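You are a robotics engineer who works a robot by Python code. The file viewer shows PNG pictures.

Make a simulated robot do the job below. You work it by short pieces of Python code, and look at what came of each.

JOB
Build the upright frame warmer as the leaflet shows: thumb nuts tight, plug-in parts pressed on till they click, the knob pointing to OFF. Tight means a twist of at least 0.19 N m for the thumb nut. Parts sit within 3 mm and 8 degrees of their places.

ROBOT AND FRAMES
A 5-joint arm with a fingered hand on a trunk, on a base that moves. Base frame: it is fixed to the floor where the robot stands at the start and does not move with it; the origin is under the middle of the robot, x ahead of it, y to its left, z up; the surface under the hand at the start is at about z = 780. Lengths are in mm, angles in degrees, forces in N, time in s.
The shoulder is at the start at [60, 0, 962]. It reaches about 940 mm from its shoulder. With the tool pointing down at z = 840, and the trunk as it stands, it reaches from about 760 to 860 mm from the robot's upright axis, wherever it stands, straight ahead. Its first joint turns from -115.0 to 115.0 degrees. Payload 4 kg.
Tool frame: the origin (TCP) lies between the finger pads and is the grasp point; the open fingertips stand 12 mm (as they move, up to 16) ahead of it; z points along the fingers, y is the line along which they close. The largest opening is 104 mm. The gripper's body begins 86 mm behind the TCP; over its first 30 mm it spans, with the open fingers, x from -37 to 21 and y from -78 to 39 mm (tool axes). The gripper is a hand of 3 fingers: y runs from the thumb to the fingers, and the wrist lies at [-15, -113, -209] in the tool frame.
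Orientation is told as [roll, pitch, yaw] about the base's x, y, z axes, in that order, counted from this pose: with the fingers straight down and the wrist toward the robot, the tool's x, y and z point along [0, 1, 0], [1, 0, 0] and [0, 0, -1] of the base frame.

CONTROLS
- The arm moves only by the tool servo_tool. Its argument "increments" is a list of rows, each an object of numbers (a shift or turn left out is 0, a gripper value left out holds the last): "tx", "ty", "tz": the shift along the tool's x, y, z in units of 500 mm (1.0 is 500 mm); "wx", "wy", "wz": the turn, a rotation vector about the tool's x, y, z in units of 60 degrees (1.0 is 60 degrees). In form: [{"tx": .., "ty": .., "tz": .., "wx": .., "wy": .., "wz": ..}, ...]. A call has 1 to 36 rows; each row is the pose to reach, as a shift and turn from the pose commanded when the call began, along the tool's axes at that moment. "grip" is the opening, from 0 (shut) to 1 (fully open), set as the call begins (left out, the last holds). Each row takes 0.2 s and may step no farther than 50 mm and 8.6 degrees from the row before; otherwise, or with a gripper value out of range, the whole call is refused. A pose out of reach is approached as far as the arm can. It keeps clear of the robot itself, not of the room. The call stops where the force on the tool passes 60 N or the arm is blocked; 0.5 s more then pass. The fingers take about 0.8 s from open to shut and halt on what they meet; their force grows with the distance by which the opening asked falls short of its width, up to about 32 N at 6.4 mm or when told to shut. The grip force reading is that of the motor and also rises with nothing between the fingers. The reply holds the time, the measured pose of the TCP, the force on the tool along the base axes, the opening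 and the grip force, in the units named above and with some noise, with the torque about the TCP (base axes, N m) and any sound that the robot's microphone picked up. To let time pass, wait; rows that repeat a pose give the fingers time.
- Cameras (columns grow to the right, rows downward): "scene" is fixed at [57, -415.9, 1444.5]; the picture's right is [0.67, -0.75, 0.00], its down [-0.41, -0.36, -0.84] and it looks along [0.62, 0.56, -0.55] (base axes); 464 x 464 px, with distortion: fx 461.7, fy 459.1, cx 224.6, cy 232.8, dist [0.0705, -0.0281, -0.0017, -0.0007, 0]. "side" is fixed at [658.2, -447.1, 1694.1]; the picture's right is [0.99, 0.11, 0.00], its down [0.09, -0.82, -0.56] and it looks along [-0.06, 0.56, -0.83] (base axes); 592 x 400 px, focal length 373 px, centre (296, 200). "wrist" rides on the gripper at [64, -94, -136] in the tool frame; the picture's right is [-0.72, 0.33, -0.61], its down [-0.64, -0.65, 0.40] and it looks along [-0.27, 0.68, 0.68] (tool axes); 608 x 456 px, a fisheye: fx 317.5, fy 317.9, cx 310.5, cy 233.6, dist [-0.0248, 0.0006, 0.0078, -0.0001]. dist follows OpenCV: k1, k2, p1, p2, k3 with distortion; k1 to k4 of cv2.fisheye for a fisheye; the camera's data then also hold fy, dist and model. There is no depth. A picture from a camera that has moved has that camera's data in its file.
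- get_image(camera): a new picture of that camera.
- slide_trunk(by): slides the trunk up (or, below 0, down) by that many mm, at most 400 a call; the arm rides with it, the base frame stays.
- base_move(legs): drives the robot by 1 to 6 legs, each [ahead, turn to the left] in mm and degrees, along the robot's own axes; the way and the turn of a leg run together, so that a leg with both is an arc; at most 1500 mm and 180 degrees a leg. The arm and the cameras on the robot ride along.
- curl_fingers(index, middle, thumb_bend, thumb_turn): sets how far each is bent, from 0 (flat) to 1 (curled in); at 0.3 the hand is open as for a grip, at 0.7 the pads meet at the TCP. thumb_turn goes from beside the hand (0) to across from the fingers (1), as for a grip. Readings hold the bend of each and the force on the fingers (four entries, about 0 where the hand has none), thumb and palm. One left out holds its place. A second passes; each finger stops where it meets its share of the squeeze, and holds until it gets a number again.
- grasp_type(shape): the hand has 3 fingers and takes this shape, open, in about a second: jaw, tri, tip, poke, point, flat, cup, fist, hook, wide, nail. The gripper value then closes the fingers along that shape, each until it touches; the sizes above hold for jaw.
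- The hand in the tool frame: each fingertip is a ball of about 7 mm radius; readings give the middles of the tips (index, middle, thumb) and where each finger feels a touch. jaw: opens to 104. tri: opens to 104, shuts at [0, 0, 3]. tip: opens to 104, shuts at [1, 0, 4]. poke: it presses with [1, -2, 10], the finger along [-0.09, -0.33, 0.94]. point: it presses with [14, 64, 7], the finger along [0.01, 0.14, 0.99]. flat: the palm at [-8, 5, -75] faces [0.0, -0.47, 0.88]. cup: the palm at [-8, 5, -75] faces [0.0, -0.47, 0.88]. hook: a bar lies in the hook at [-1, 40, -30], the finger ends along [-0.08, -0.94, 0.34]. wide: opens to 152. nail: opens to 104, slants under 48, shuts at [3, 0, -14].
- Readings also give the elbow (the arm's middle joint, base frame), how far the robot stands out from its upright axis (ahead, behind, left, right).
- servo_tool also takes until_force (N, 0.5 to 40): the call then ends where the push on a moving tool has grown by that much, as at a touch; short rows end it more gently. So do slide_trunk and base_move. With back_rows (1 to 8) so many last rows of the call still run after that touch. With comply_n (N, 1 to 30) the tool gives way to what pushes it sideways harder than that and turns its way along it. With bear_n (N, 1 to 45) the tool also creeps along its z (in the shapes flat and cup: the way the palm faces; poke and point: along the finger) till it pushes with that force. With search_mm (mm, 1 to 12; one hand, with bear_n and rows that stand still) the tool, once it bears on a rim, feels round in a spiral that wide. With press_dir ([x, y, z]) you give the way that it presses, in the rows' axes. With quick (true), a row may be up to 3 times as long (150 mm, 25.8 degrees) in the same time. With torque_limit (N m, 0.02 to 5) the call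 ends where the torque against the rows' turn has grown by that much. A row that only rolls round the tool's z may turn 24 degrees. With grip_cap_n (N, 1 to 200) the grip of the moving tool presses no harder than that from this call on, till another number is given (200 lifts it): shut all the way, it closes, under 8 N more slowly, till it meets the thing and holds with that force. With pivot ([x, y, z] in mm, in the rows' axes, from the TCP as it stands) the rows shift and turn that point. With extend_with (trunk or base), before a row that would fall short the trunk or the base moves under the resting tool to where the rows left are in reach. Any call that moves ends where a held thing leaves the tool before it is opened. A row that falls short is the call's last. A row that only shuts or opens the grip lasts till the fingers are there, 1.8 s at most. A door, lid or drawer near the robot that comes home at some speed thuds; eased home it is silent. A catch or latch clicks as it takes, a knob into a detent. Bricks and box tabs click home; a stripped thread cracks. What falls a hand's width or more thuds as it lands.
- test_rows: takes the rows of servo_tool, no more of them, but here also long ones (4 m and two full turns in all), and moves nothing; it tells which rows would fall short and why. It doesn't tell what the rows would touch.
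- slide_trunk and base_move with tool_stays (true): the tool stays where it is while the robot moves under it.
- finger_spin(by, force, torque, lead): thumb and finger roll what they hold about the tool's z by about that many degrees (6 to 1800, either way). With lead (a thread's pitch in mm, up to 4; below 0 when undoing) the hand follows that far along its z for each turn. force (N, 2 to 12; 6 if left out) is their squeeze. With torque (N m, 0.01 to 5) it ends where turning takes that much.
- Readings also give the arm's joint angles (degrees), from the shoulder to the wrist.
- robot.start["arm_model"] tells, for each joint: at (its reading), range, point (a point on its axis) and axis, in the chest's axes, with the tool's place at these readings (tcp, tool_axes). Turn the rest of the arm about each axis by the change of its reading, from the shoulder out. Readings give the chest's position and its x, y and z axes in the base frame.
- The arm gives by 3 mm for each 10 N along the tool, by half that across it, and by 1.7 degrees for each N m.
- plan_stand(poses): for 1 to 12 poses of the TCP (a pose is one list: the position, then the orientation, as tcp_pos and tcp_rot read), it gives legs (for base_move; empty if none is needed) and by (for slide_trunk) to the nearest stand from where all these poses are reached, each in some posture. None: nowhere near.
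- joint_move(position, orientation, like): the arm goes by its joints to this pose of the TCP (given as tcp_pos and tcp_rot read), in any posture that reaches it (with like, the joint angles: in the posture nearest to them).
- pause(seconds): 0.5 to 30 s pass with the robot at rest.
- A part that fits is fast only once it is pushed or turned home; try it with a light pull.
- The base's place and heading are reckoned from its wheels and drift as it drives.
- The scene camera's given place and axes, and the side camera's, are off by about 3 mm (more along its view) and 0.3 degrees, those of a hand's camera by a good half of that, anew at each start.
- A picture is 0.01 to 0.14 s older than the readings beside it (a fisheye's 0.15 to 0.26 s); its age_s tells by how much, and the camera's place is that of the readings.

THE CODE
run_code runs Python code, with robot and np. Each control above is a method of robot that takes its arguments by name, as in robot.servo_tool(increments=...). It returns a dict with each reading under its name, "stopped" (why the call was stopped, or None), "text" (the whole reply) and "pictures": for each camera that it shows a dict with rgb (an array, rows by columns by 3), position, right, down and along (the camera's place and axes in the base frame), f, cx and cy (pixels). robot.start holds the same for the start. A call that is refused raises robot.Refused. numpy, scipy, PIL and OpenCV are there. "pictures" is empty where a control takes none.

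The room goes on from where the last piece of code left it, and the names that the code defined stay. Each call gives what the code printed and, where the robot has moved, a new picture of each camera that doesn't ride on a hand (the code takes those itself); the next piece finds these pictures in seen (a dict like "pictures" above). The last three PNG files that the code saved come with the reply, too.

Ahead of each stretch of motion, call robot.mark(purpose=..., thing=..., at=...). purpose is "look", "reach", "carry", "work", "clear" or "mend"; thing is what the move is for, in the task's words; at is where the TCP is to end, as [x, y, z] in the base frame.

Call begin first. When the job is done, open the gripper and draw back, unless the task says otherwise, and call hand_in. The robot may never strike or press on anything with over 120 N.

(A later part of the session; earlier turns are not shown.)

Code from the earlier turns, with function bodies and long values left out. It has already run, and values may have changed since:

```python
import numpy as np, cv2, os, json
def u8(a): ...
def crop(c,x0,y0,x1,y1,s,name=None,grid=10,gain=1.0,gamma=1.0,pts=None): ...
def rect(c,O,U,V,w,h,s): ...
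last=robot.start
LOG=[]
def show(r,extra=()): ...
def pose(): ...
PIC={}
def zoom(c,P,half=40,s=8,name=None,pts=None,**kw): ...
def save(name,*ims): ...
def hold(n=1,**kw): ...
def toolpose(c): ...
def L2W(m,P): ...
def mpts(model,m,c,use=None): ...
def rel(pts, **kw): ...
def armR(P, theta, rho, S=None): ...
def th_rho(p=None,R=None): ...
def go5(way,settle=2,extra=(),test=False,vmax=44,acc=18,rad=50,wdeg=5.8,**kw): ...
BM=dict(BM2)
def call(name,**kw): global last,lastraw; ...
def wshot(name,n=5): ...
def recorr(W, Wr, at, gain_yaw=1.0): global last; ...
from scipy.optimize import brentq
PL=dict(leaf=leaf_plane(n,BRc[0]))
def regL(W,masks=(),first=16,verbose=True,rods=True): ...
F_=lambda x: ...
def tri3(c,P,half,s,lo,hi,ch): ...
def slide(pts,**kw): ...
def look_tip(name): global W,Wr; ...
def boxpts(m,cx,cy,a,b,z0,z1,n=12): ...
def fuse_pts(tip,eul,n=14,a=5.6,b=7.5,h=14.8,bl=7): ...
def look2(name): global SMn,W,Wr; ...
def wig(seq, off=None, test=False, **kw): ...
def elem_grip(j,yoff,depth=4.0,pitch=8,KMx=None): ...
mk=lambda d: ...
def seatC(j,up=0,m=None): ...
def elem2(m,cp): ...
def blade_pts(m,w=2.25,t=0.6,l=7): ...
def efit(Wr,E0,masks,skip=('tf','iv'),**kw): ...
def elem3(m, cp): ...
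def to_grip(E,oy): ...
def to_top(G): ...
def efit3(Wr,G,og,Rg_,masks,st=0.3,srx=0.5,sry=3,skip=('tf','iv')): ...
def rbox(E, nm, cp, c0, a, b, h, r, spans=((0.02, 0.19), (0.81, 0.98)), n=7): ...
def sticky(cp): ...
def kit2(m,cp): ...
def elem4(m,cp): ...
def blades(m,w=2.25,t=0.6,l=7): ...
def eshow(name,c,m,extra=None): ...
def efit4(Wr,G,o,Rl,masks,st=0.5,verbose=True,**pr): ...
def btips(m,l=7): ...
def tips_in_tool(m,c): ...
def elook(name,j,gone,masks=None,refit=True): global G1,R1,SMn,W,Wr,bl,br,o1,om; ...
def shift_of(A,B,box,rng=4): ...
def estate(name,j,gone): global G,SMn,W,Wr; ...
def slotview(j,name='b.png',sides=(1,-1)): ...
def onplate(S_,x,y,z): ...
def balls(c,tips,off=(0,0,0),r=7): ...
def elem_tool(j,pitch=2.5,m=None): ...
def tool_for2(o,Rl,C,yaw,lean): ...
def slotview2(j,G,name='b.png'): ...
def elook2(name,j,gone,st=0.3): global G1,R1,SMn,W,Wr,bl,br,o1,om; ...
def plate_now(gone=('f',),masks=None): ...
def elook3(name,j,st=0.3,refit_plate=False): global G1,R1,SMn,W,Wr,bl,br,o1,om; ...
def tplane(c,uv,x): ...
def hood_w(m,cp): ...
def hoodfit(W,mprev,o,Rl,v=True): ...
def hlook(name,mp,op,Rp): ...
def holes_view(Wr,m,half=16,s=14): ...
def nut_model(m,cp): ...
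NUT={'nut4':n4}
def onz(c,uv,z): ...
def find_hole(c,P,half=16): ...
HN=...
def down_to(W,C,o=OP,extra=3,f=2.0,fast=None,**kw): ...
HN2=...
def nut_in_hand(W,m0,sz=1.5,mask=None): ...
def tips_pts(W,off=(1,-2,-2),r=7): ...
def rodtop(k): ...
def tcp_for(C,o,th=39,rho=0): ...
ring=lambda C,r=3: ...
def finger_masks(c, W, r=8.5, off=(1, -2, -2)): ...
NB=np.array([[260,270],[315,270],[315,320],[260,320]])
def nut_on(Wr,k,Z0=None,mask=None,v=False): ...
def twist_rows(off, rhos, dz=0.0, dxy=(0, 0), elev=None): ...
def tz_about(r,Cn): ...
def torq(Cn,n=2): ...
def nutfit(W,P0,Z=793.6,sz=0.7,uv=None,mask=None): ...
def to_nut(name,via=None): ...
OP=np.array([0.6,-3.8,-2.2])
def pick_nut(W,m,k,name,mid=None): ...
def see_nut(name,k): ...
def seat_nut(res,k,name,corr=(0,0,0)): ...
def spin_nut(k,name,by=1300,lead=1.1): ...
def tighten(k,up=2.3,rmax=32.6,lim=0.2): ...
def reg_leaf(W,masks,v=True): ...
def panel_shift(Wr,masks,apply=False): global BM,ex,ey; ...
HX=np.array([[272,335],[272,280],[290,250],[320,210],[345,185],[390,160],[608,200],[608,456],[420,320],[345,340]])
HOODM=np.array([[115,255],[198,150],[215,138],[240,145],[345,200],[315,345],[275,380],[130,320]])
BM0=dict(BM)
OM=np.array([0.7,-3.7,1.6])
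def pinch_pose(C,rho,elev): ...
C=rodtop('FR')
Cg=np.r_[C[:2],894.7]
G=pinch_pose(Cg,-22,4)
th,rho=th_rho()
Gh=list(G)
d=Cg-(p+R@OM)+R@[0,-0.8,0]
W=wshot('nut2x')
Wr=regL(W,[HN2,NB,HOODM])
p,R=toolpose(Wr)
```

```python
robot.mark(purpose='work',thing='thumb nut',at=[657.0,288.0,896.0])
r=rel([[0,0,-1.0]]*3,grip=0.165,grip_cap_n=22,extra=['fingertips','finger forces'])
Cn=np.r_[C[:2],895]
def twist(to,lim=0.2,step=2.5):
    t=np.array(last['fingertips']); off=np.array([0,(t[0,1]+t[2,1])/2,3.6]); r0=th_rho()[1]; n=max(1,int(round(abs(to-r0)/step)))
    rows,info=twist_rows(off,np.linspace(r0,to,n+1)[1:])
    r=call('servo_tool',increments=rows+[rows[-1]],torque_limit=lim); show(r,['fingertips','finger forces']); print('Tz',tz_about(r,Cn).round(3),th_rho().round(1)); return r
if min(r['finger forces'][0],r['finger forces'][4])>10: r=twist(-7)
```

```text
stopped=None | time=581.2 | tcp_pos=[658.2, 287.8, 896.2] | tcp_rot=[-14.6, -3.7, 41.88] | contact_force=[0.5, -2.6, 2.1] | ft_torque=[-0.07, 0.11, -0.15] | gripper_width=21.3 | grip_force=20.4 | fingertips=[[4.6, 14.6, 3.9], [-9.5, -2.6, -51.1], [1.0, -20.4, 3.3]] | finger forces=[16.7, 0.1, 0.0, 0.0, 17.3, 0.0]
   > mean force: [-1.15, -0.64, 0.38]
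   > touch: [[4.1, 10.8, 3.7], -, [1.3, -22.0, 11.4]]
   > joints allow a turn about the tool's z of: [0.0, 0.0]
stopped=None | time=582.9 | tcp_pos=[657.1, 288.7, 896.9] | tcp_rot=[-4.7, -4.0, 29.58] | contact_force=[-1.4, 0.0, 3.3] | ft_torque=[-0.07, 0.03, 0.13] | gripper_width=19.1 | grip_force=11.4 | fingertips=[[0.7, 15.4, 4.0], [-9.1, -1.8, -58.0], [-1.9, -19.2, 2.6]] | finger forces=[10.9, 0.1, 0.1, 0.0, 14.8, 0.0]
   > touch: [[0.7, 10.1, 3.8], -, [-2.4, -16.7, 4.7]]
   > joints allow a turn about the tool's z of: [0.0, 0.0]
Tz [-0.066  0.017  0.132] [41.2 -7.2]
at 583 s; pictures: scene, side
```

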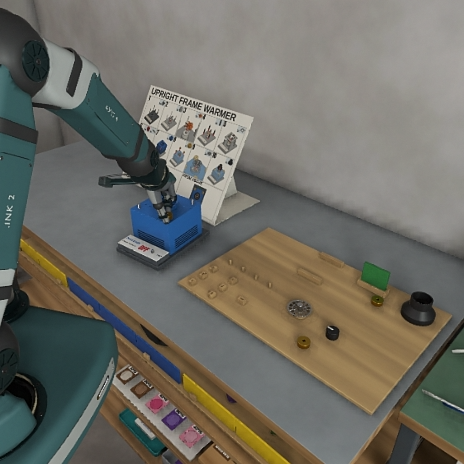

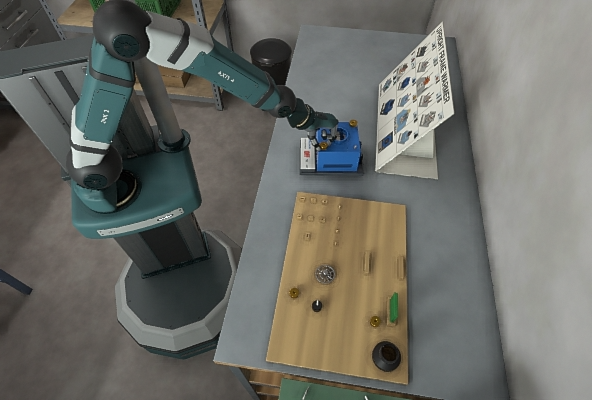

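```python
def twist(to,lim=0.2,step=2.5,dz=0.0,**kw):
    t=np.array(last['fingertips']); off=np.array([0,(t[0,1]+t[2,1])/2,3.6]); r0=th_rho()[1]; n=max(1,int(round(abs(to-r0)/step)))
    rows,info=twist_rows(off,np.linspace(r0,to,n+1)[1:],dz=dz)
    r=call('servo_tool',increments=rows+[rows[-1]],torque_limit=lim,**kw); show(r,['fingertips','finger forces']); print('Tz',tz_about(r,Cn).round(3),th_rho().round(1)); return r
r=twist(5,lim=0.16,dz=1.0,grip=0.12,grip_cap_n=22)
T=torq(Cn); print(last.get('touch'),last['mean force'])
```

```text
stopped=None | time=584.3 | tcp_pos=[658.5, 286.1, 896.8] | tcp_rot=[3.1, -4.0, 19.18] | contact_force=[0.6, -5.5, 0.5] | ft_torque=[-0.07, 0.03, 0.17] | gripper_width=16.0 | grip_force=20.8 | fingertips=[[0.5, 14.2, 4.2], [-9.1, -1.8, -58.0], [-3.3, -18.6, 2.8]] | finger forces=[18.8, 0.1, 0.0, 0.1, 25.4, 0.0]
   > touch: [[0.6, 11.7, 2.9], -, [-1.0, -14.1, 4.3]]
   > joints allow a turn about the tool's z of: [0.0, 0.0]
Tz [-0.061  0.029  0.146] [41.1  4.6]
Tz [0.146 0.112 0.125] mean [-0.045  0.016  0.127] tips [0.1, 14.3, 3.9] [-2.4, -18.1, 2.6] [15.7, 0.0, 0.0, 0.0, 21.1, 0.0]
[[0.6, 11.7, 3.9], None, [0.1, -13.5, 3.8]] [0.75, -7.62, 0.29]
at 585 s; pictures: scene, side
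```

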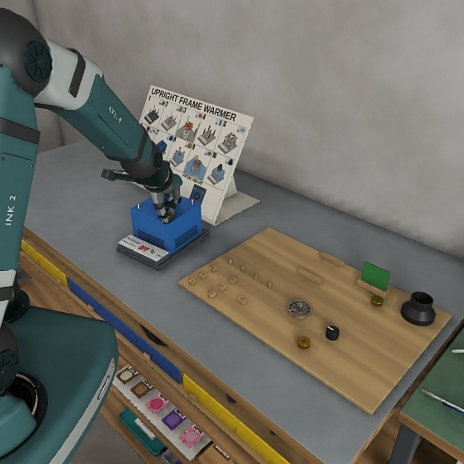

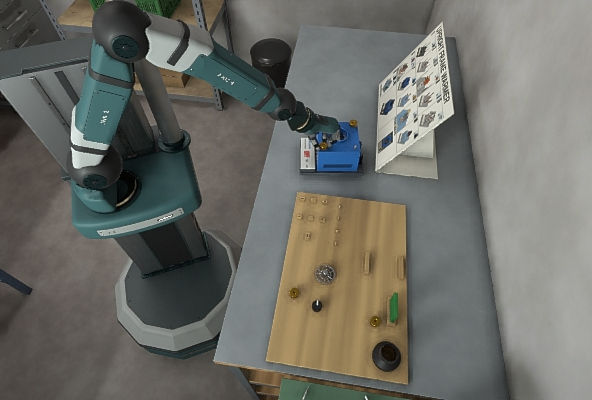

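```python
def twist(to,lim=0.2,step=2.5,dz=0.0,dxy=(0,0),**kw):
    t=np.array(last['fingertips']); off=np.array([0,(t[0,1]+t[2,1])/2,3.6]); r0=th_rho()[1]; n=max(2,int(round(abs(to-r0)/step)))
    rows,info=twist_rows(off,np.linspace(r0,to,n+1)[1:],dz=dz,dxy=dxy)
    r=call('servo_tool',increments=rows+[rows[-1]]*2,torque_limit=lim,**kw); show(r,['fingertips','finger forces']); print('Tz',tz_about(r,Cn).round(3),th_rho().round(1)); return r
r=twist(10,lim=0.2,dxy=(0.4,-2.0))
T=torq(Cn); print(last.get('touch'),last['mean force'])
```

```text
stopped=None | time=586.7 | tcp_pos=[658.2, 285.8, 896.5] | tcp_rot=[6.7, -4.0, 14.48] | contact_force=[0.1, -3.0, 0.4] | ft_torque=[0.01, 0.04, 0.15] | gripper_width=17.4 | grip_force=21.4 | fingertips=[[0.0, 15.8, 3.9], [-9.1, -1.8, -58.0], [5.3, -18.5, 3.3]] | finger forces=[18.5, 0.0, 0.0, 0.0, 20.5, 0.0]
   > mean force: [-0.58, -3.84, 0.59]
   > touch: [[0.2, 10.5, 4.3], -, [3.2, -13.0, 3.9]]
   > joints allow a turn about the tool's z of: [0.0, 0.0]
Tz [0.015 0.037 0.133] [41.5 10.1]
Tz [0.133 0.118 0.081] mean [-0.013  0.041  0.11 ] tips [0.0, 15.8, 3.9] [3.8, -18.0, 3.2] [19.7, 0.0, 0.0, 0.1, 22.1, 0.1]
[[-0.6, 10.8, 3.6], None, [3.9, -12.6, 2.6]] [-2.1, -1.21, -0.16]
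at 588 s; pictures: scene, side
```

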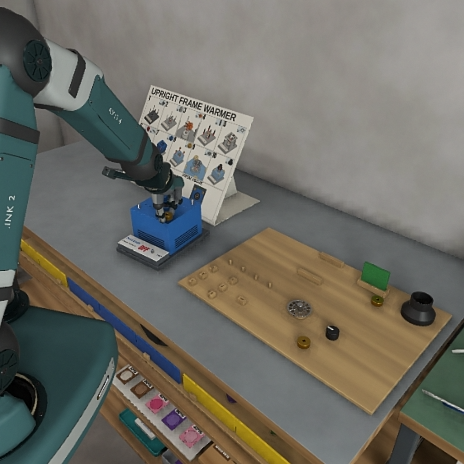

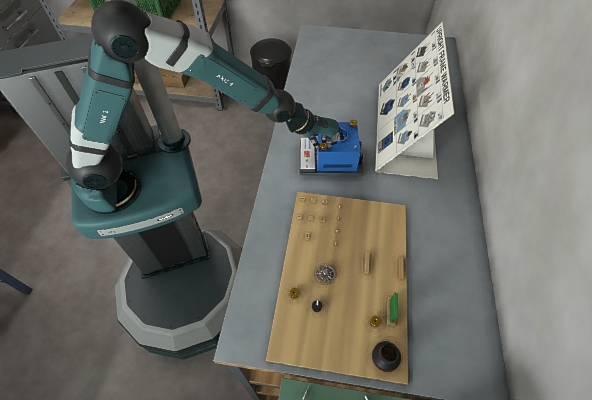

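```python
W=wshot('nut2y'); Wr=regL(W,[HN2,NB,HOODM]); panel_shift(reg_leaf(W,[HN2,NB,HOODM]),[HN2,NB])
def nut_rect(Wr,C,z=899.4,half=16,s=14,gain=1.6):
    im=rect(Wr,[C[0]+half,C[1]+half,z],[0,-1,0],[-1,0,0],2*half,2*half,s); return u8(np.clip(im*gain,0,255))
C0=L2W(BM0,[-45.95,-45.92,0])
ims=[nut_rect(reg_leaf(PIC['nut2s'],[HN2,NB],False),C0+[0.29,0,0])]+[nut_rect(reg_leaf(PIC[k],[HN2,NB,HOODM],False),C) for k in ('nut2u','nut2v','nut2y')]
save('a.png',*ims)
save('b.png',crop(Wr,230,230,360,370,7,pts=tips_pts(Wr),gain=1.3))
```

```text
nut2y tool by camera [657.1 284.4 896. ] [ 6.65 -4.04 14.52]
regL {'leaf': 102, 'panel': 12} med 0.028 adj [-0.44  1.34  0.71 -0.09  0.03 -0.  ] sd [0.02 0.02 0.08] tool [656.67 285.74 896.69] [ 6.57 -3.99 14.52]
regL {'leaf': 102} med 0.024 adj [-0.3   1.41  0.56 -0.08  0.01 -0.  ] sd [0.11 0.09 0.15] tool [656.8  285.81 896.55] [ 6.57 -4.01 14.52]
panel n 26 shift [ 0.16  0.02 -0.03] res 0.02
at 588 s; pictures: a.png, b.png
```

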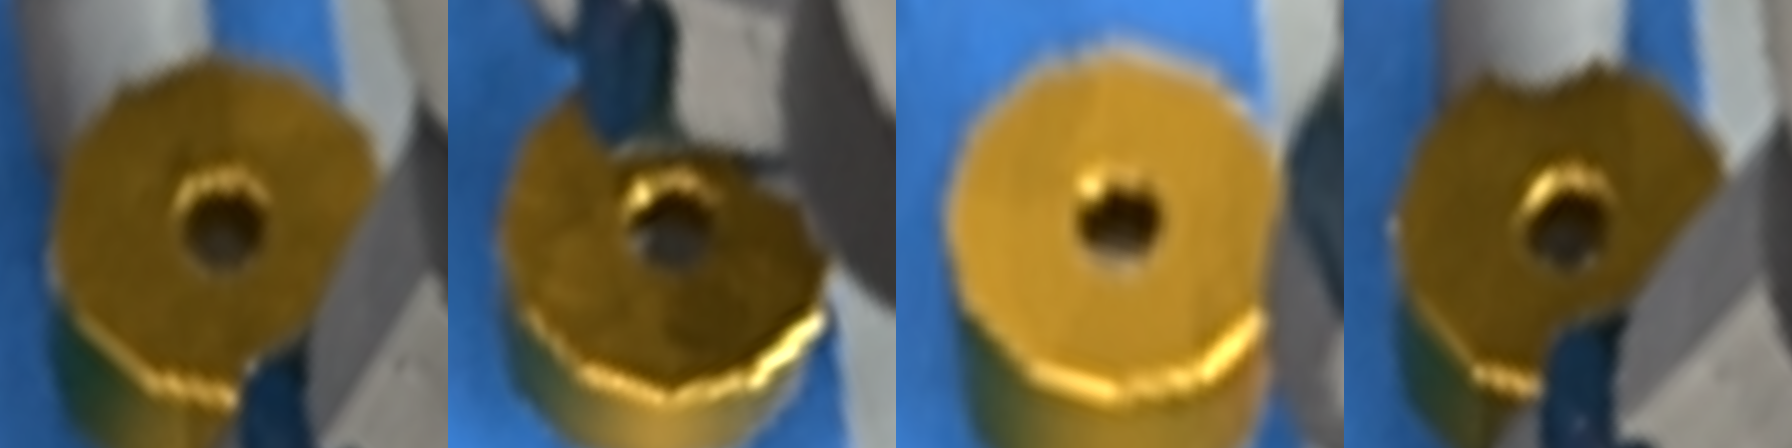

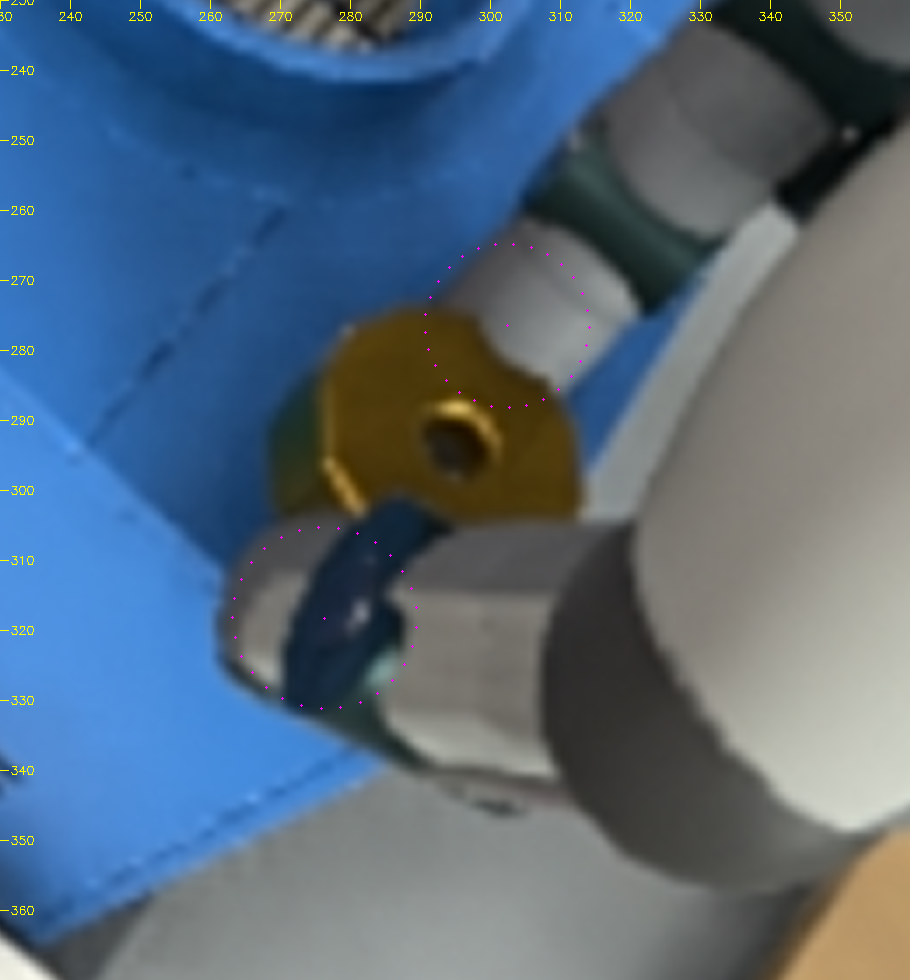

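```python
CB0=L2W(BM0,[45.95,45.92,0])
def rect_auto(k,C,masks,z=899.5):
    w=reg_leaf(PIC[k],masks,False); uv=find_hole(w,np.r_[C[:2],z]); return nut_rect(w,C+[0.2,0,0],z)
ims=[rect_auto(k,CB0,[HN2,NB]) for k in ('n1u','n1v','n1w')]+[nut_rect(reg_leaf(PIC['nut2p'],[HN2,NB],False),CB0+[0.29,0,0])]
save('a.png',*ims)
for q in LOG[-22:]:
    r=q[2]; print(q[0],{k:v for k,v in q[1].items() if k!='increments'},len(q[1].get('increments',[])),r['time'],r['tcp_rot'],r['ft_torque'],r['grip_force'],r['fingertips'][0],r['fingertips'][2],r['bend'])
```

```text
servo_tool {} 16 502.9 [0.3, -2.0, 23.5] [-0.02, 0.0, 0.0] 8.8 [-0.6, 14.2, 4.2] [0.0, -19.6, 3.1] [0.63, 1.0, 0.61, 1.0]
servo_tool {'until_force': 2.5} 9 504.8 [0.2, -1.9, 23.9] [0.03, 0.0, 0.02] 8.8 [-0.6, 14.2, 4.2] [0.0, -19.6, 3.1] [0.63, 1.0, 0.61, 1.0]
servo_tool {'until_force': 3} 9 506.8 [0.2, -1.9, 23.9] [-0.03, -0.01, -0.03] 8.7 [0.1, 16.0, 3.5] [-0.6, -18.6, 3.3] [0.62, 1.0, 0.62, 1.0]
finger_spin {'by': 1300, 'lead': 1.1, 'force': 8, 'torque': 0.1} 0 565.9 [0.3, -2.2, 23.9] [0.04, -0.02, -0.02] 9.2 [0.6, 15.6, 3.9] [-0.6, -18.6, 3.3] [0.63, 1.0, 0.62, 1.0]
servo_tool {'grip': 0.0, 'grip_cap_n': 22} 2 566.6 [0.2, -1.9, 23.9] [-0.01, 0.01, -0.04] 22.3 [1.7, 15.5, 4.0] [1.2, -17.7, 2.8] [0.63, 1.0, 0.62, 1.0]
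servo_tool {'torque_limit': 0.2} 14 570.4 [19.4, -2.2, -0.1] [0.01, 0.03, -0.01] 22.1 [3.2, 8.5, 1.4] [12.9, 4.6, -5.7] [0.7, 1.0, 0.8, 0.96]
servo_tool {} 1 571.1 [19.6, -2.3, -0.2] [-0.01, -0.03, -0.01] 22.6 [2.1, 6.8, 3.2] [10.9, 6.2, -3.1] [0.7, 1.0, 0.73, 0.98]
servo_tool {} 1 571.4 [19.7, -2.3, -0.2] [0.01, 0.01, -0.05] 22.3 [2.1, 6.8, 3.2] [10.9, 6.2, -3.1] [0.7, 1.0, 0.74, 0.98]
curl_fingers {'index': 0.57} 0 572.4 [19.4, -2.0, 0.0] [-0.02, -0.01, -0.03] 0.1 [4.9, 25.7, 3.5] [4.0, 14.2, -8.0] [0.57, 1.0, 0.8, 1.0]
servo_tool {} 5 573.7 [7.6, -3.3, 14.1] [0.01, 0.0, 0.02] 0.1 [5.8, 24.8, 4.0] [4.0, 14.2, -8.0] [0.57, 1.0, 0.8, 1.0]
servo_tool {'grip': 0.36} 9 575.5 [-14.7, -3.9, 43.0] [0.01, 0.06, -0.04] 0.1 [-0.4, 25.6, 3.8] [-0.1, -27.3, 2.7] [0.54, 0.93, 0.55, 1.0]
servo_tool {'grip': 0.275, 'until_force': 2} 5 576.9 [-14.6, -3.9, 43.0] [0.03, 0.02, 0.02] 0.0 [-0.1, 20.5, 3.7] [0.1, -25.3, 4.1] [0.59, 0.93, 0.59, 1.0]
servo_tool {'grip': 0.165, 'grip_cap_n': 22} 2 578.6 [-14.7, -3.9, 43.0] [-0.01, 0.04, -0.02] 0.0 [-0.5, 17.3, 4.9] [-0.5, -14.9, 2.1] [0.61, 0.94, 0.64, 1.0]
servo_tool {'grip': 0.28, 'until_force': 3.5} 6 580.1 [-14.7, -3.9, 43.0] [0.02, -0.02, -0.01] 0.1 [0.9, 21.9, 4.1] [-1.1, -21.6, 3.5] [0.59, 0.93, 0.58, 1.0]
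servo_tool {'grip': 0.165, 'grip_cap_n': 22} 3 581.2 [-14.6, -3.7, 42.8] [-0.07, 0.11, -0.15] 20.4 [4.6, 14.6, 3.9] [1.0, -20.4, 3.3] [0.64, 0.96, 0.61, 1.0]
servo_tool {'torque_limit': 0.2} 7 582.9 [-4.7, -4.0, 30.5] [-0.07, 0.03, 0.13] 11.4 [0.7, 15.4, 4.0] [-1.9, -19.2, 2.6] [0.64, 1.0, 0.62, 1.0]
servo_tool {'torque_limit': 0.16, 'grip': 0.12, 'grip_cap_n': 22} 6 584.3 [3.1, -4.0, 20.1] [-0.07, 0.03, 0.17] 20.8 [0.5, 14.2, 4.2] [-3.3, -18.6, 2.8] [0.64, 1.0, 0.62, 1.0]
servo_tool {} 1 585.0 [3.1, -4.0, 20.1] [-0.05, 0.01, 0.14] 17.5 [1.4, 14.9, 4.0] [-2.4, -18.1, 2.6] [0.63, 1.0, 0.62, 1.0]
servo_tool {} 1 585.4 [3.1, -4.0, 20.1] [-0.05, 0.01, 0.16] 19.3 [0.1, 14.3, 3.9] [-2.4, -18.1, 2.6] [0.64, 1.0, 0.62, 1.0]
servo_tool {'torque_limit': 0.2} 4 586.7 [6.7, -4.0, 15.4] [0.01, 0.04, 0.15] 21.4 [0.0, 15.8, 3.9] [5.3, -18.5, 3.3] [0.64, 1.0, 0.62, 0.99]
servo_tool {} 1 587.0 [6.7, -4.0, 15.3] [-0.03, 0.04, 0.13] 21.9 [0.0, 15.8, 3.9] [3.8, -18.0, 3.2] [0.64, 1.0, 0.62, 0.99]
servo_tool {} 1 587.5 [6.7, -4.0, 15.3] [-0.03, 0.05, 0.09] 22.0 [0.0, 15.8, 3.9] [3.8, -18.0, 3.2] [0.64, 1.0, 0.62, 0.99]
at 588 s; pictures: a.png
```

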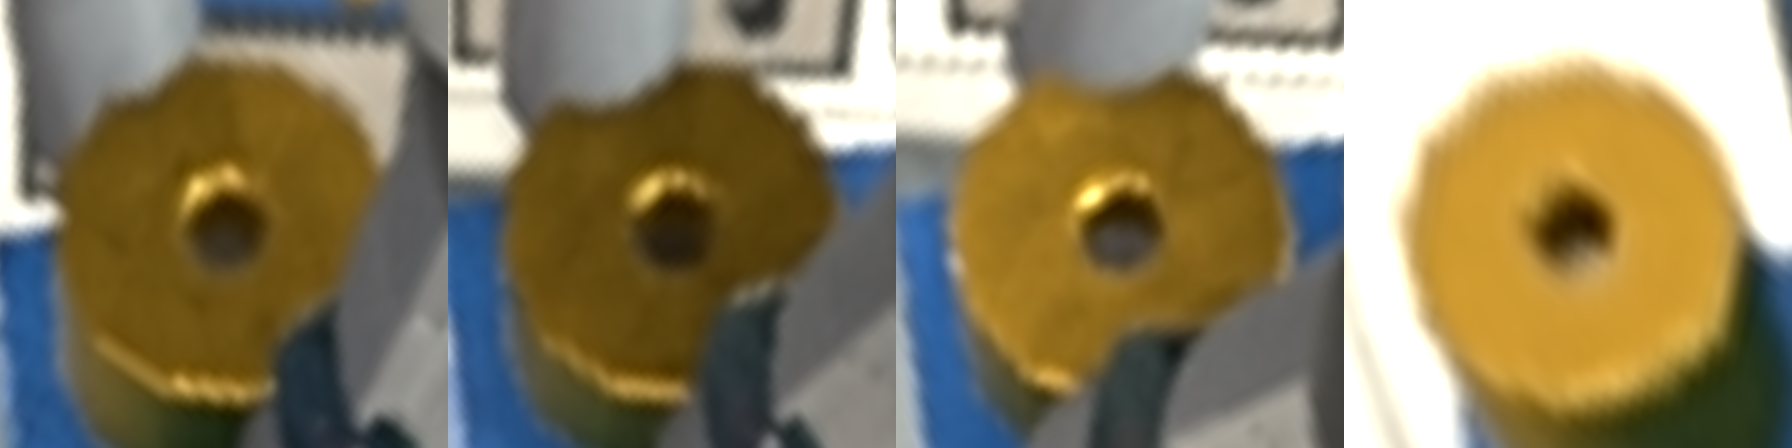

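```python
def tighten_fb(Cn,goal=0.235,rmax=30,dr=4,n=8,first=dict(grip=0.08,grip_cap_n=30)):
    kw=dict(first); hist=[]
    for i in range(n):
        F=np.array(last.get('mean force') or last['contact_force'],float); t=np.array(last['fingertips']); r0=th_rho()[1]
        if r0+dr>rmax+1: print('out of range'); break
        off=np.array([0,(t[0,1]+t[2,1])/2,3.6]); dxy=np.clip(F[:2]*0.25,-1.5,1.5); dz=float(np.clip((F[2]-0.5)*0.25,-0.6,0.6))
        rows,info=twist_rows(off,r0+dr*np.array([0.5,1]),dz=dz,dxy=dxy)
        r=call('servo_tool',increments=rows+[rows[-1]]*2,**kw); kw={}
        T=tz_about(r,Cn)[2]; t=np.array(r['fingertips']); ff=r['finger forces']; hist.append(T)
        print(f"rho {th_rho()[1]:.1f} Tz {T:.3f} F {r.get('mean force')} tips {t[0]} {t[2]} ff {ff[0]},{ff[4]} w {r['gripper_width']} touch {r.get('touch')}", r['stopped'] or '', [l for l in r['text'].split('\n') if 'heard' in l])
        if min(ff[0],ff[4])<8 or abs(t[2,0])>7.5: print('slipping'); break
        if T>goal:
            if torq(Cn,2)>goal-0.005: return True
    return False
ok=tighten_fb(Cn); print(ok)
W=wshot('nut2z'); Wr=regL(W,[HN2,NB,HOODM]); save('a.png',crop(Wr,230,230,360,370,5,pts=tips_pts(Wr),gain=1.3),nut_rect(Wr,C))
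```

```text
rho 14.1 Tz 0.102 F [-1.99, 1.17, -0.26] tips [ 1.1 15.2  4.2] [  2.1 -18.5   3.5] ff 28.2,29.8 w 15.5 touch [[1.6, 11.4, 3.5], None, [3.3, -13.1, 4.5]]  []
rho 18.3 Tz 0.077 F [-2.33, 2.44, 0.48] tips [ 1.1 15.2  4.2] [  0.3 -17.1   2.3] ff 29.4,30.9 w 15.2 touch [[0.2, 10.8, 3.7], None, [0.7, -13.6, 3.5]]  []
rho 22.4 Tz 0.087 F [-2.48, 2.76, 0.49] tips [ 1.1 15.2  4.2] [ -0.6 -16.9   2.8] ff 30.0,31.6 w 15.1 touch [[0.0, 11.5, 2.8], None, [0.4, -12.8, 2.9]]  []
rho 26.3 Tz 0.128 F [0.94, 2.32, 0.55] tips [ 1.1 15.2  4.2] [ -1.8 -17.    3. ] ff 31.5,30.3 w 15.2 touch [[-0.3, 12.4, 3.9], None, [-0.5, -12.6, 3.3]]  []
rho 29.8 Tz 0.199 F [-0.79, 0.19, 0.99] tips [ 1.1 15.2  4.2] [ -1.8 -17.    3. ] ff 31.3,32.8 w 15.4 touch [[0.2, 12.9, 3.1], None, [-1.2, -13.2, 2.9]]  []
out of range
False
nut2z tool by camera [656.6 285.6 896. ] [20.9 -4.  -1.9]
regL {'leaf': 90, 'panel': 26} med 0.021 adj [-1.3   1.64  0.76 -0.01 -0.09  0.11] sd [0.02 0.02 0.07] tool [655.28 287.25 896.72] [20.89 -4.09 -1.79]
at 593 s; pictures: scene, side, a.png
```

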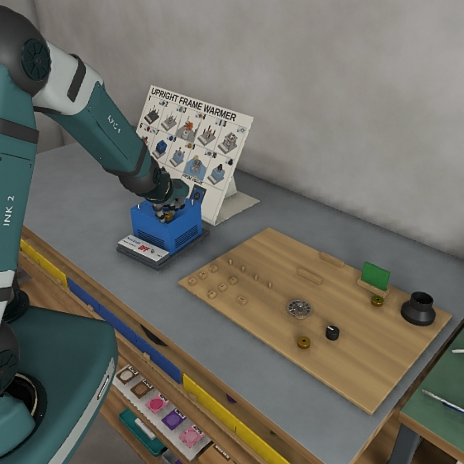

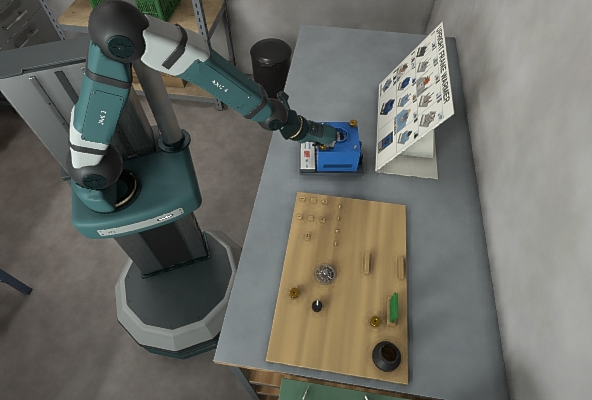

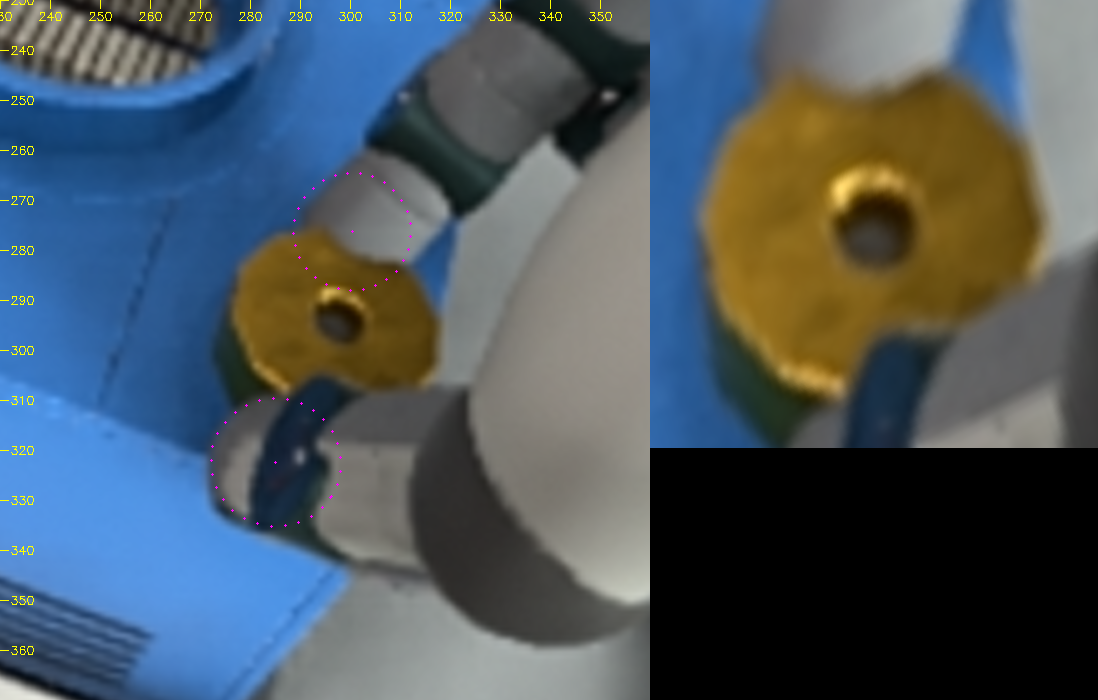

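```python
ok=tighten_fb(Cn,rmax=40,dr=3,first={}); print(ok)
W=wshot('nut2A'); Wr=regL(W,[HN2,NB,HOODM]); save('a.png',crop(Wr,230,230,360,370,5,pts=tips_pts(Wr),gain=1.3),nut_rect(Wr,C))
```

```text
rho 32.7 Tz 0.249 F [-1.6, 0.4, 0.24] tips [ 1.1 15.2  4.2] [ -1.8 -17.    3. ] ff 32.0,33.4 w 15.5 touch [[-0.3, 12.5, 3.6], None, [-1.0, -12.8, 2.2]]  []
Tz [0.249 0.239 0.266] mean [-0.07   0.096  0.251] tips [1.1, 15.2, 4.2] [-1.8, -17.1, 2.3] [32.6, 0.0, 0.0, 0.1, 33.0, 0.0]
True
nut2A tool by camera [656.1 287.2 895.9] [23.33 -4.15 -4.21]
regL {'leaf': 92, 'panel': 26} med 0.024 adj [-0.97 -0.36  0.74 -0.05  0.12 -0.  ] sd [0.02 0.02 0.07] tool [655.14 286.83 896.6 ] [23.27 -4.04 -4.2 ]
at 594 s; pictures: scene, side, a.png
```

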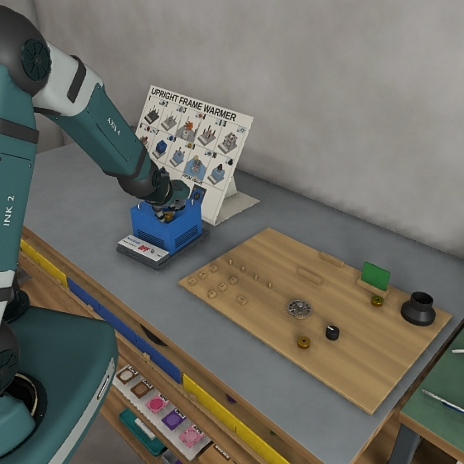

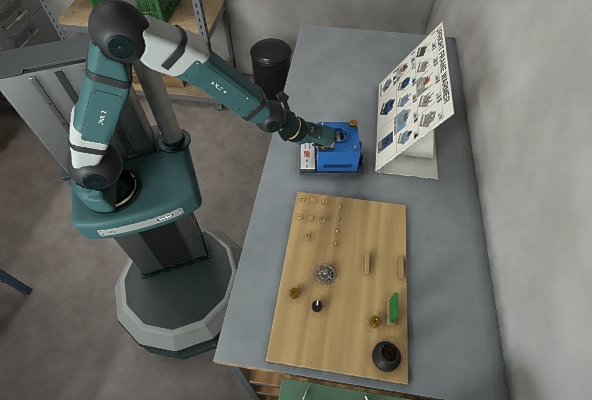

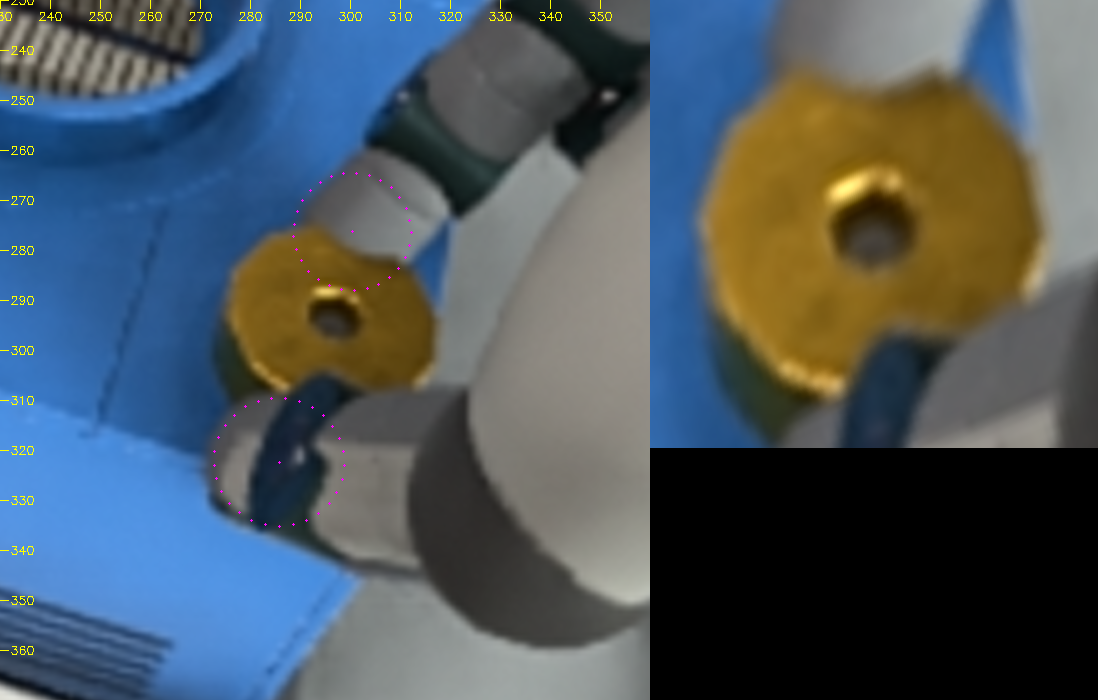

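```python
recorr(W,Wr,pose()[0])
dN=np.array([614.2-NUT['nut2']['X'],-75.1-NUT['nut2']['Y']])
W,m=to_nut('nut3')
```

```text
recorr by [-0.98 -0.35  0.  ] -0.0  total at 700,200: [  3.3 -12.5   0. ] -0.92
stopped=None | time=596.0 | tcp_pos=[655.3, 285.9, 896.1] | tcp_rot=[23.5, -4.2, -4.42] | contact_force=[0.6, -0.2, 0.3] | ft_torque=[0.03, 0.02, 0.01] | gripper_width=39.9 | grip_force=0.2 | fingertips=[[0.3, 26.5, 4.3], [-8.6, -4.1, -46.5], [0.4, -28.9, 3.0]] | finger forces=[0.1, 0.0, 0.0, 0.1, 0.1, 0.0]
   > mean force: [0.15, -0.19, 0.13]
   > joints allow a turn about the tool's z of: [0.0, 0.0]
stopped=None | time=599.7 | tcp_pos=[613.4, -123.7, 827.2] | tcp_rot=[0.3, -1.6, -21.62] | contact_force=[-0.5, -0.2, -0.2] | ft_torque=[0.01, 0.01, -0.01] | gripper_width=39.9 | grip_force=0.0
   > mean force: [-0.01, -0.17, -0.01]
   > joints allow a turn about the tool's z of: [0.0, 0.0]
nut3h tool by camera [ 612.8 -124.1  826.9] [  0.26  -1.55 -21.58]
{'X': '611.68±0.31', 'Y': '-123.50±0.36', 'Z': '793.77±0.62'}
  view n 43 med 0.23 adj [0. 0. 0. 0. 0. 0.]
top in tool [ 0.03 -1.93 23.06]
at 600 s; pictures: scene, side, a.png
```

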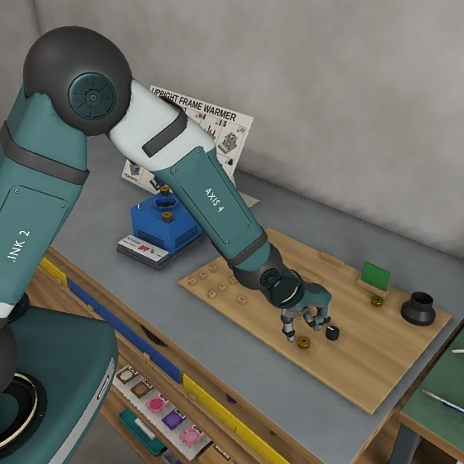

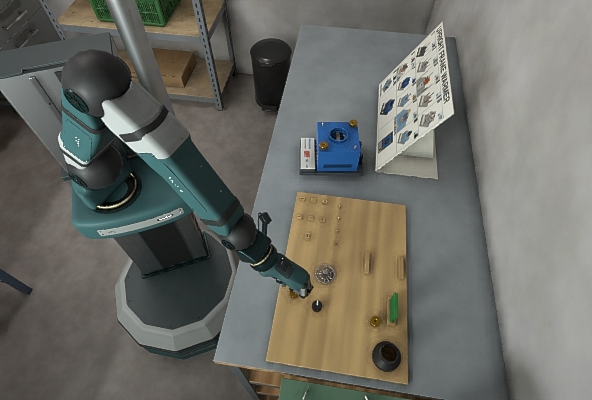

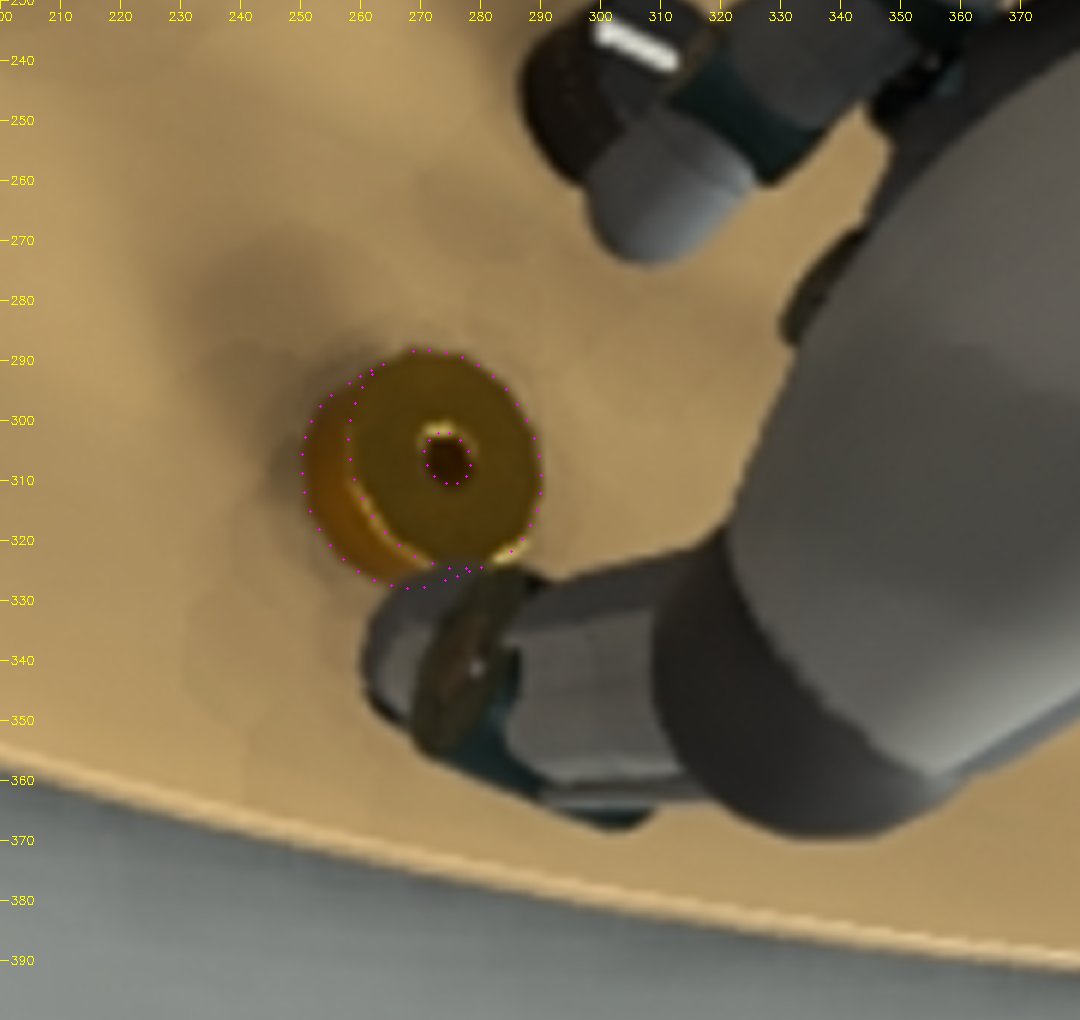

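```python
def pick_nut(W,m,k,name,mid=None):
    r=down_to(W,L2W(m,[0,0,10]),o=OP,extra=1.5,f=2.8)
    if r['tcp_pos'][2]>802.5: print('too high'); return None
    r=hold(1,grip=0.0,grip_cap_n=9)
    ff=r['finger forces']
    if not (14<r['gripper_width']<22 and ff[0]>2 and ff[4]>2): print('odd grip'); return None
    C=rodtop(k); P=tcp_for(C+[0,0,25],np.array([0.5,-3,-2.2])); p=pose()[0]
    robot.mark(purpose='carry',thing='thumb nut',at=[float(P[0]),float(P[1]),901.0])
    r=go5([[p[0],p[1],860,39,0],mid or [(p[0]+P[0])/2,(p[1]+P[1])/2,938,39,0],[P[0],P[1],940,39,0],[*P,39,0]],acc=12,rad=40,extra=['fingertips','finger forces'])
    return see_nut(name+'p',k)
res=pick_nut(W,m,'FL','nut3')
```

```text
shift [  2.21  -1.36 -25.21]
stopped=stopped in row 7: the force on the tool changed by as much as was asked; the commanded pose now lies on the row's line, as far along as the tool got | time=601.9 | tcp_pos=[616.7, -126.1, 800.6] | tcp_rot=[0.3, -1.5, -21.62] | contact_force=[-0.6, -0.7, 1.0] | ft_torque=[0.05, 0.06, 0.02] | gripper_width=39.7 | grip_force=0.0 | fingertips=[[0.3, 26.5, 4.3], [-8.6, -4.1, -46.5], [-0.4, -28.0, 3.4]] | finger forces=[0.0, 0.0, 0.0, 0.1, 1.2, 0.0]
   > touch: [-, -, [3.2, -31.8, 12.2]]
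   > joints allow a turn about the tool's z of: [0.0, 0.0]
   > stopped in row 7: the force on the tool changed by as much as was asked; the commanded pose now lies on the row's line, as far along as the tool got
stopped=None | time=603.6 | tcp_pos=[616.7, -126.1, 800.5] | tcp_rot=[0.3, -1.5, -21.62] | contact_force=[-0.6, 0.6, 0.8] | ft_torque=[0.08, 0.04, -0.01] | gripper_width=20.4 | grip_force=9.4 | fingertips=[[1.2, 15.2, 3.7], [-8.4, -2.7, -53.3], [-0.3, -20.5, 2.8]] | finger forces=[7.9, 0.0, 0.0, 0.1, 9.3, 0.0]
   > mean force: [-0.59, 0.15, 2.01]
   > touch: [[0.1, 10.3, 4.1], -, [0.6, -16.0, 3.6]]
   > joints allow a turn about the tool's z of: [0.0, 0.0]
stopped=None | time=607.6 | tcp_pos=[647.7, 379.9, 916.8] | tcp_rot=[-0.2, -2.1, 31.78] | contact_force=[-0.7, -0.6, -1.0] | ft_torque=[0.01, 0.03, 0.01] | gripper_width=20.4 | grip_force=8.7 | fingertips=[[1.2, 15.2, 3.7], [-8.5, -2.5, -59.0], [-0.3, -20.5, 2.8]] | finger forces=[7.8, 0.0, 0.0, 0.0, 8.0, 0.0]
   > mean force: [-0.13, 0.65, -0.59]
   > touch: [[0.1, 9.4, 4.3], -, [-0.2, -14.5, 2.9]]
   > joints allow a turn about the tool's z of: [0.0, 0.0]
nut3p tool by camera [647.9 379.2 917.4] [-0.22 -2.17 31.83]
regL {'leaf': 90, 'panel': 24} med 0.034 adj [-0.5   0.34  0.35 -0.09  0.03 -0.05] sd [0.02 0.03 0.1 ] tool [647.36 379.53 917.73] [-0.28 -2.1  31.79]
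{'X': '645.45±0.52', 'Y': '377.99±0.26', 'Z': '909.94±0.48', 'rx': '1.27±1.70', 'ry': '-3.29±1.59'}
  view n 44 med 0.31 adj [0. 0. 0. 0. 0. 0.]
top in tool [-0.21 -2.96 -2.3 ] bottom [-0.27 -2.72  7.7 ]
top [644.88 377.77 919.92] head bottom [645.45 377.99 909.94] rod [645.41 378.88 895.42]
at 608 s; pictures: scene, side, a.png
```

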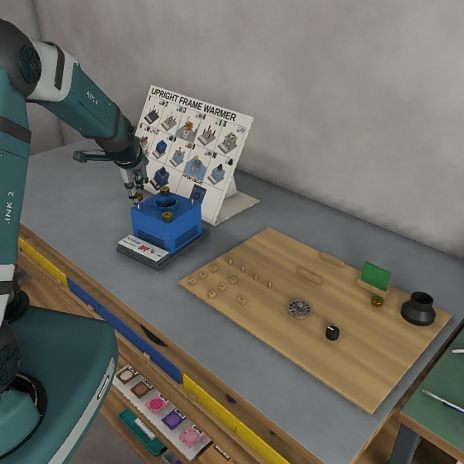

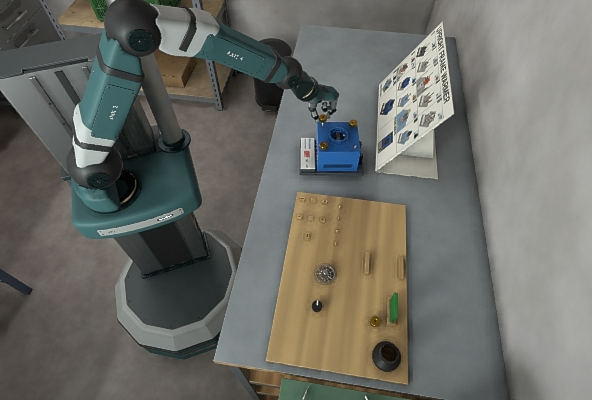

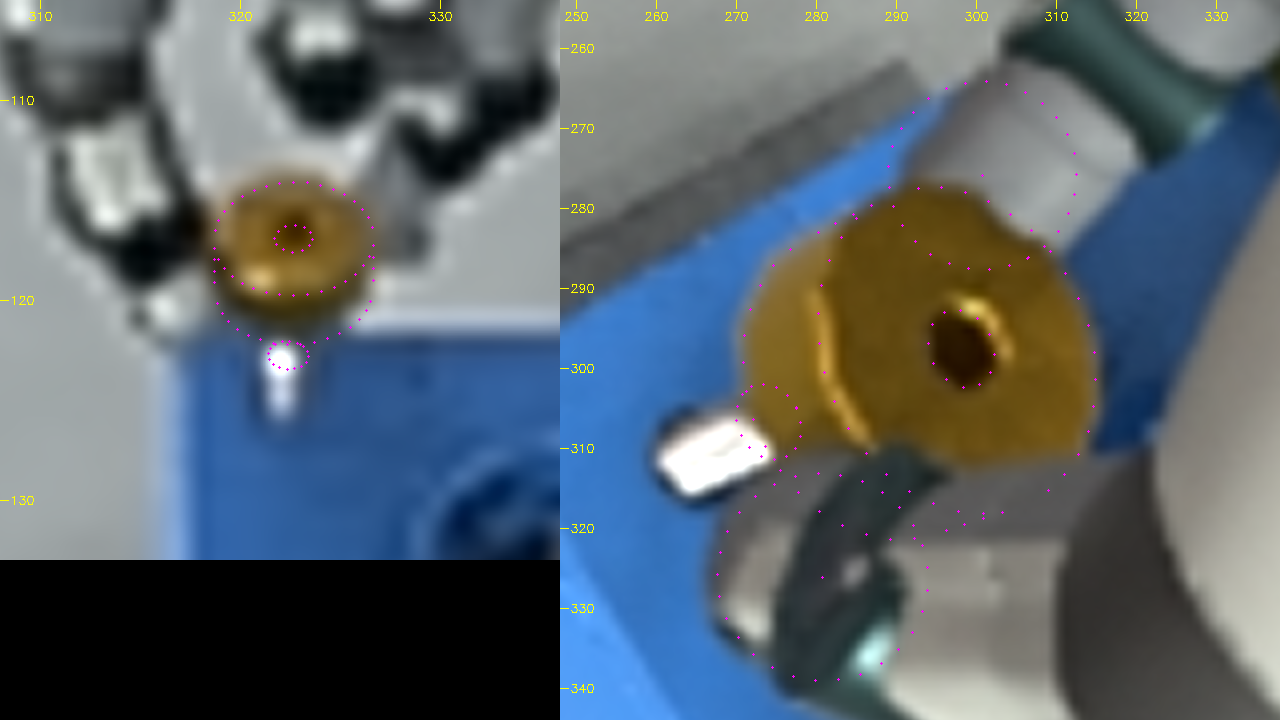

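```python
def seat_nut(res,k,name,corr=(0,0,0)):
    W,Wr,mp=res; recorr(W,Wr,pose()[0]); C=rodtop(k); B=L2W(mp,[0,0,0])*0.6+L2W(mp,[0,0,10])*0.4+np.array(corr); d=C-B; top=B[2]+6
    dz=903.6-top; print('shift',d[:2].round(2),round(dz,1))
    pts=[[d[0]*0.7,d[1]*0.7,dz*0.12],[d[0],d[1],dz*0.28],[d[0],d[1],dz*0.46],[d[0],d[1],dz*0.62],[d[0],d[1],dz*0.78],[d[0],d[1],dz*0.92],[d[0],d[1],dz-0.6],[d[0],d[1],dz-1.0]]
    r=rel(pts+[pts[-1]],until_force=3,extra=['fingertips','finger forces'])
    W=wshot(name); Wr=regL(W,[HN2,NB]); mm=nut_on(Wr,k)
    save('a.png',zoom(Wr,L2W(mm,[0,0,5]),45,8,pts=np.r_[mpts(nut_model,mm,Wr),tips_pts(Wr)],gain=1.5)); return W,Wr,mm
res2=seat_nut(res,'FL','nut3q')
```

```text
recorr by [-0.51  0.35  0.  ] -0.05  total at 700,200: [  2.6 -12.2   0. ] -0.97
shift [0.19 0.97] -16.3
stopped=None | time=609.6 | tcp_pos=[647.3, 381.2, 900.3] | tcp_rot=[-0.1, -2.2, 31.73] | contact_force=[1.1, -1.4, 1.3] | ft_torque=[0.02, 0.0, 0.0] | gripper_width=20.5 | grip_force=9.2 | fingertips=[[0.9, 15.0, 3.1], [-8.5, -2.5, -59.0], [-0.3, -19.3, 3.0]] | finger forces=[8.3, 0.1, 0.0, 0.0, 7.9, 0.0]
   > touch: [[0.2, 10.9, 4.2], -, [-0.6, -13.6, 3.4]]
   > joints allow a turn about the tool's z of: [0.0, 0.0]
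nut3q tool by camera [647.7 380.5 900.2] [-0.15 -2.29 31.9 ]
regL {'leaf': 97, 'panel': 24} med 0.035 adj [-0.16  0.25 -0.05 -0.12  0.09 -0.11] sd [0.02 0.02 0.09] tool [647.53 380.71 900.16] [-0.21 -2.15 31.8 ]
FL nut top [645.41 378.99 903.54] rod [645.41 378.88 895.42] in tool [-0.36 -2.58 -3.48]
at 610 s; pictures: scene, side, a.png
```

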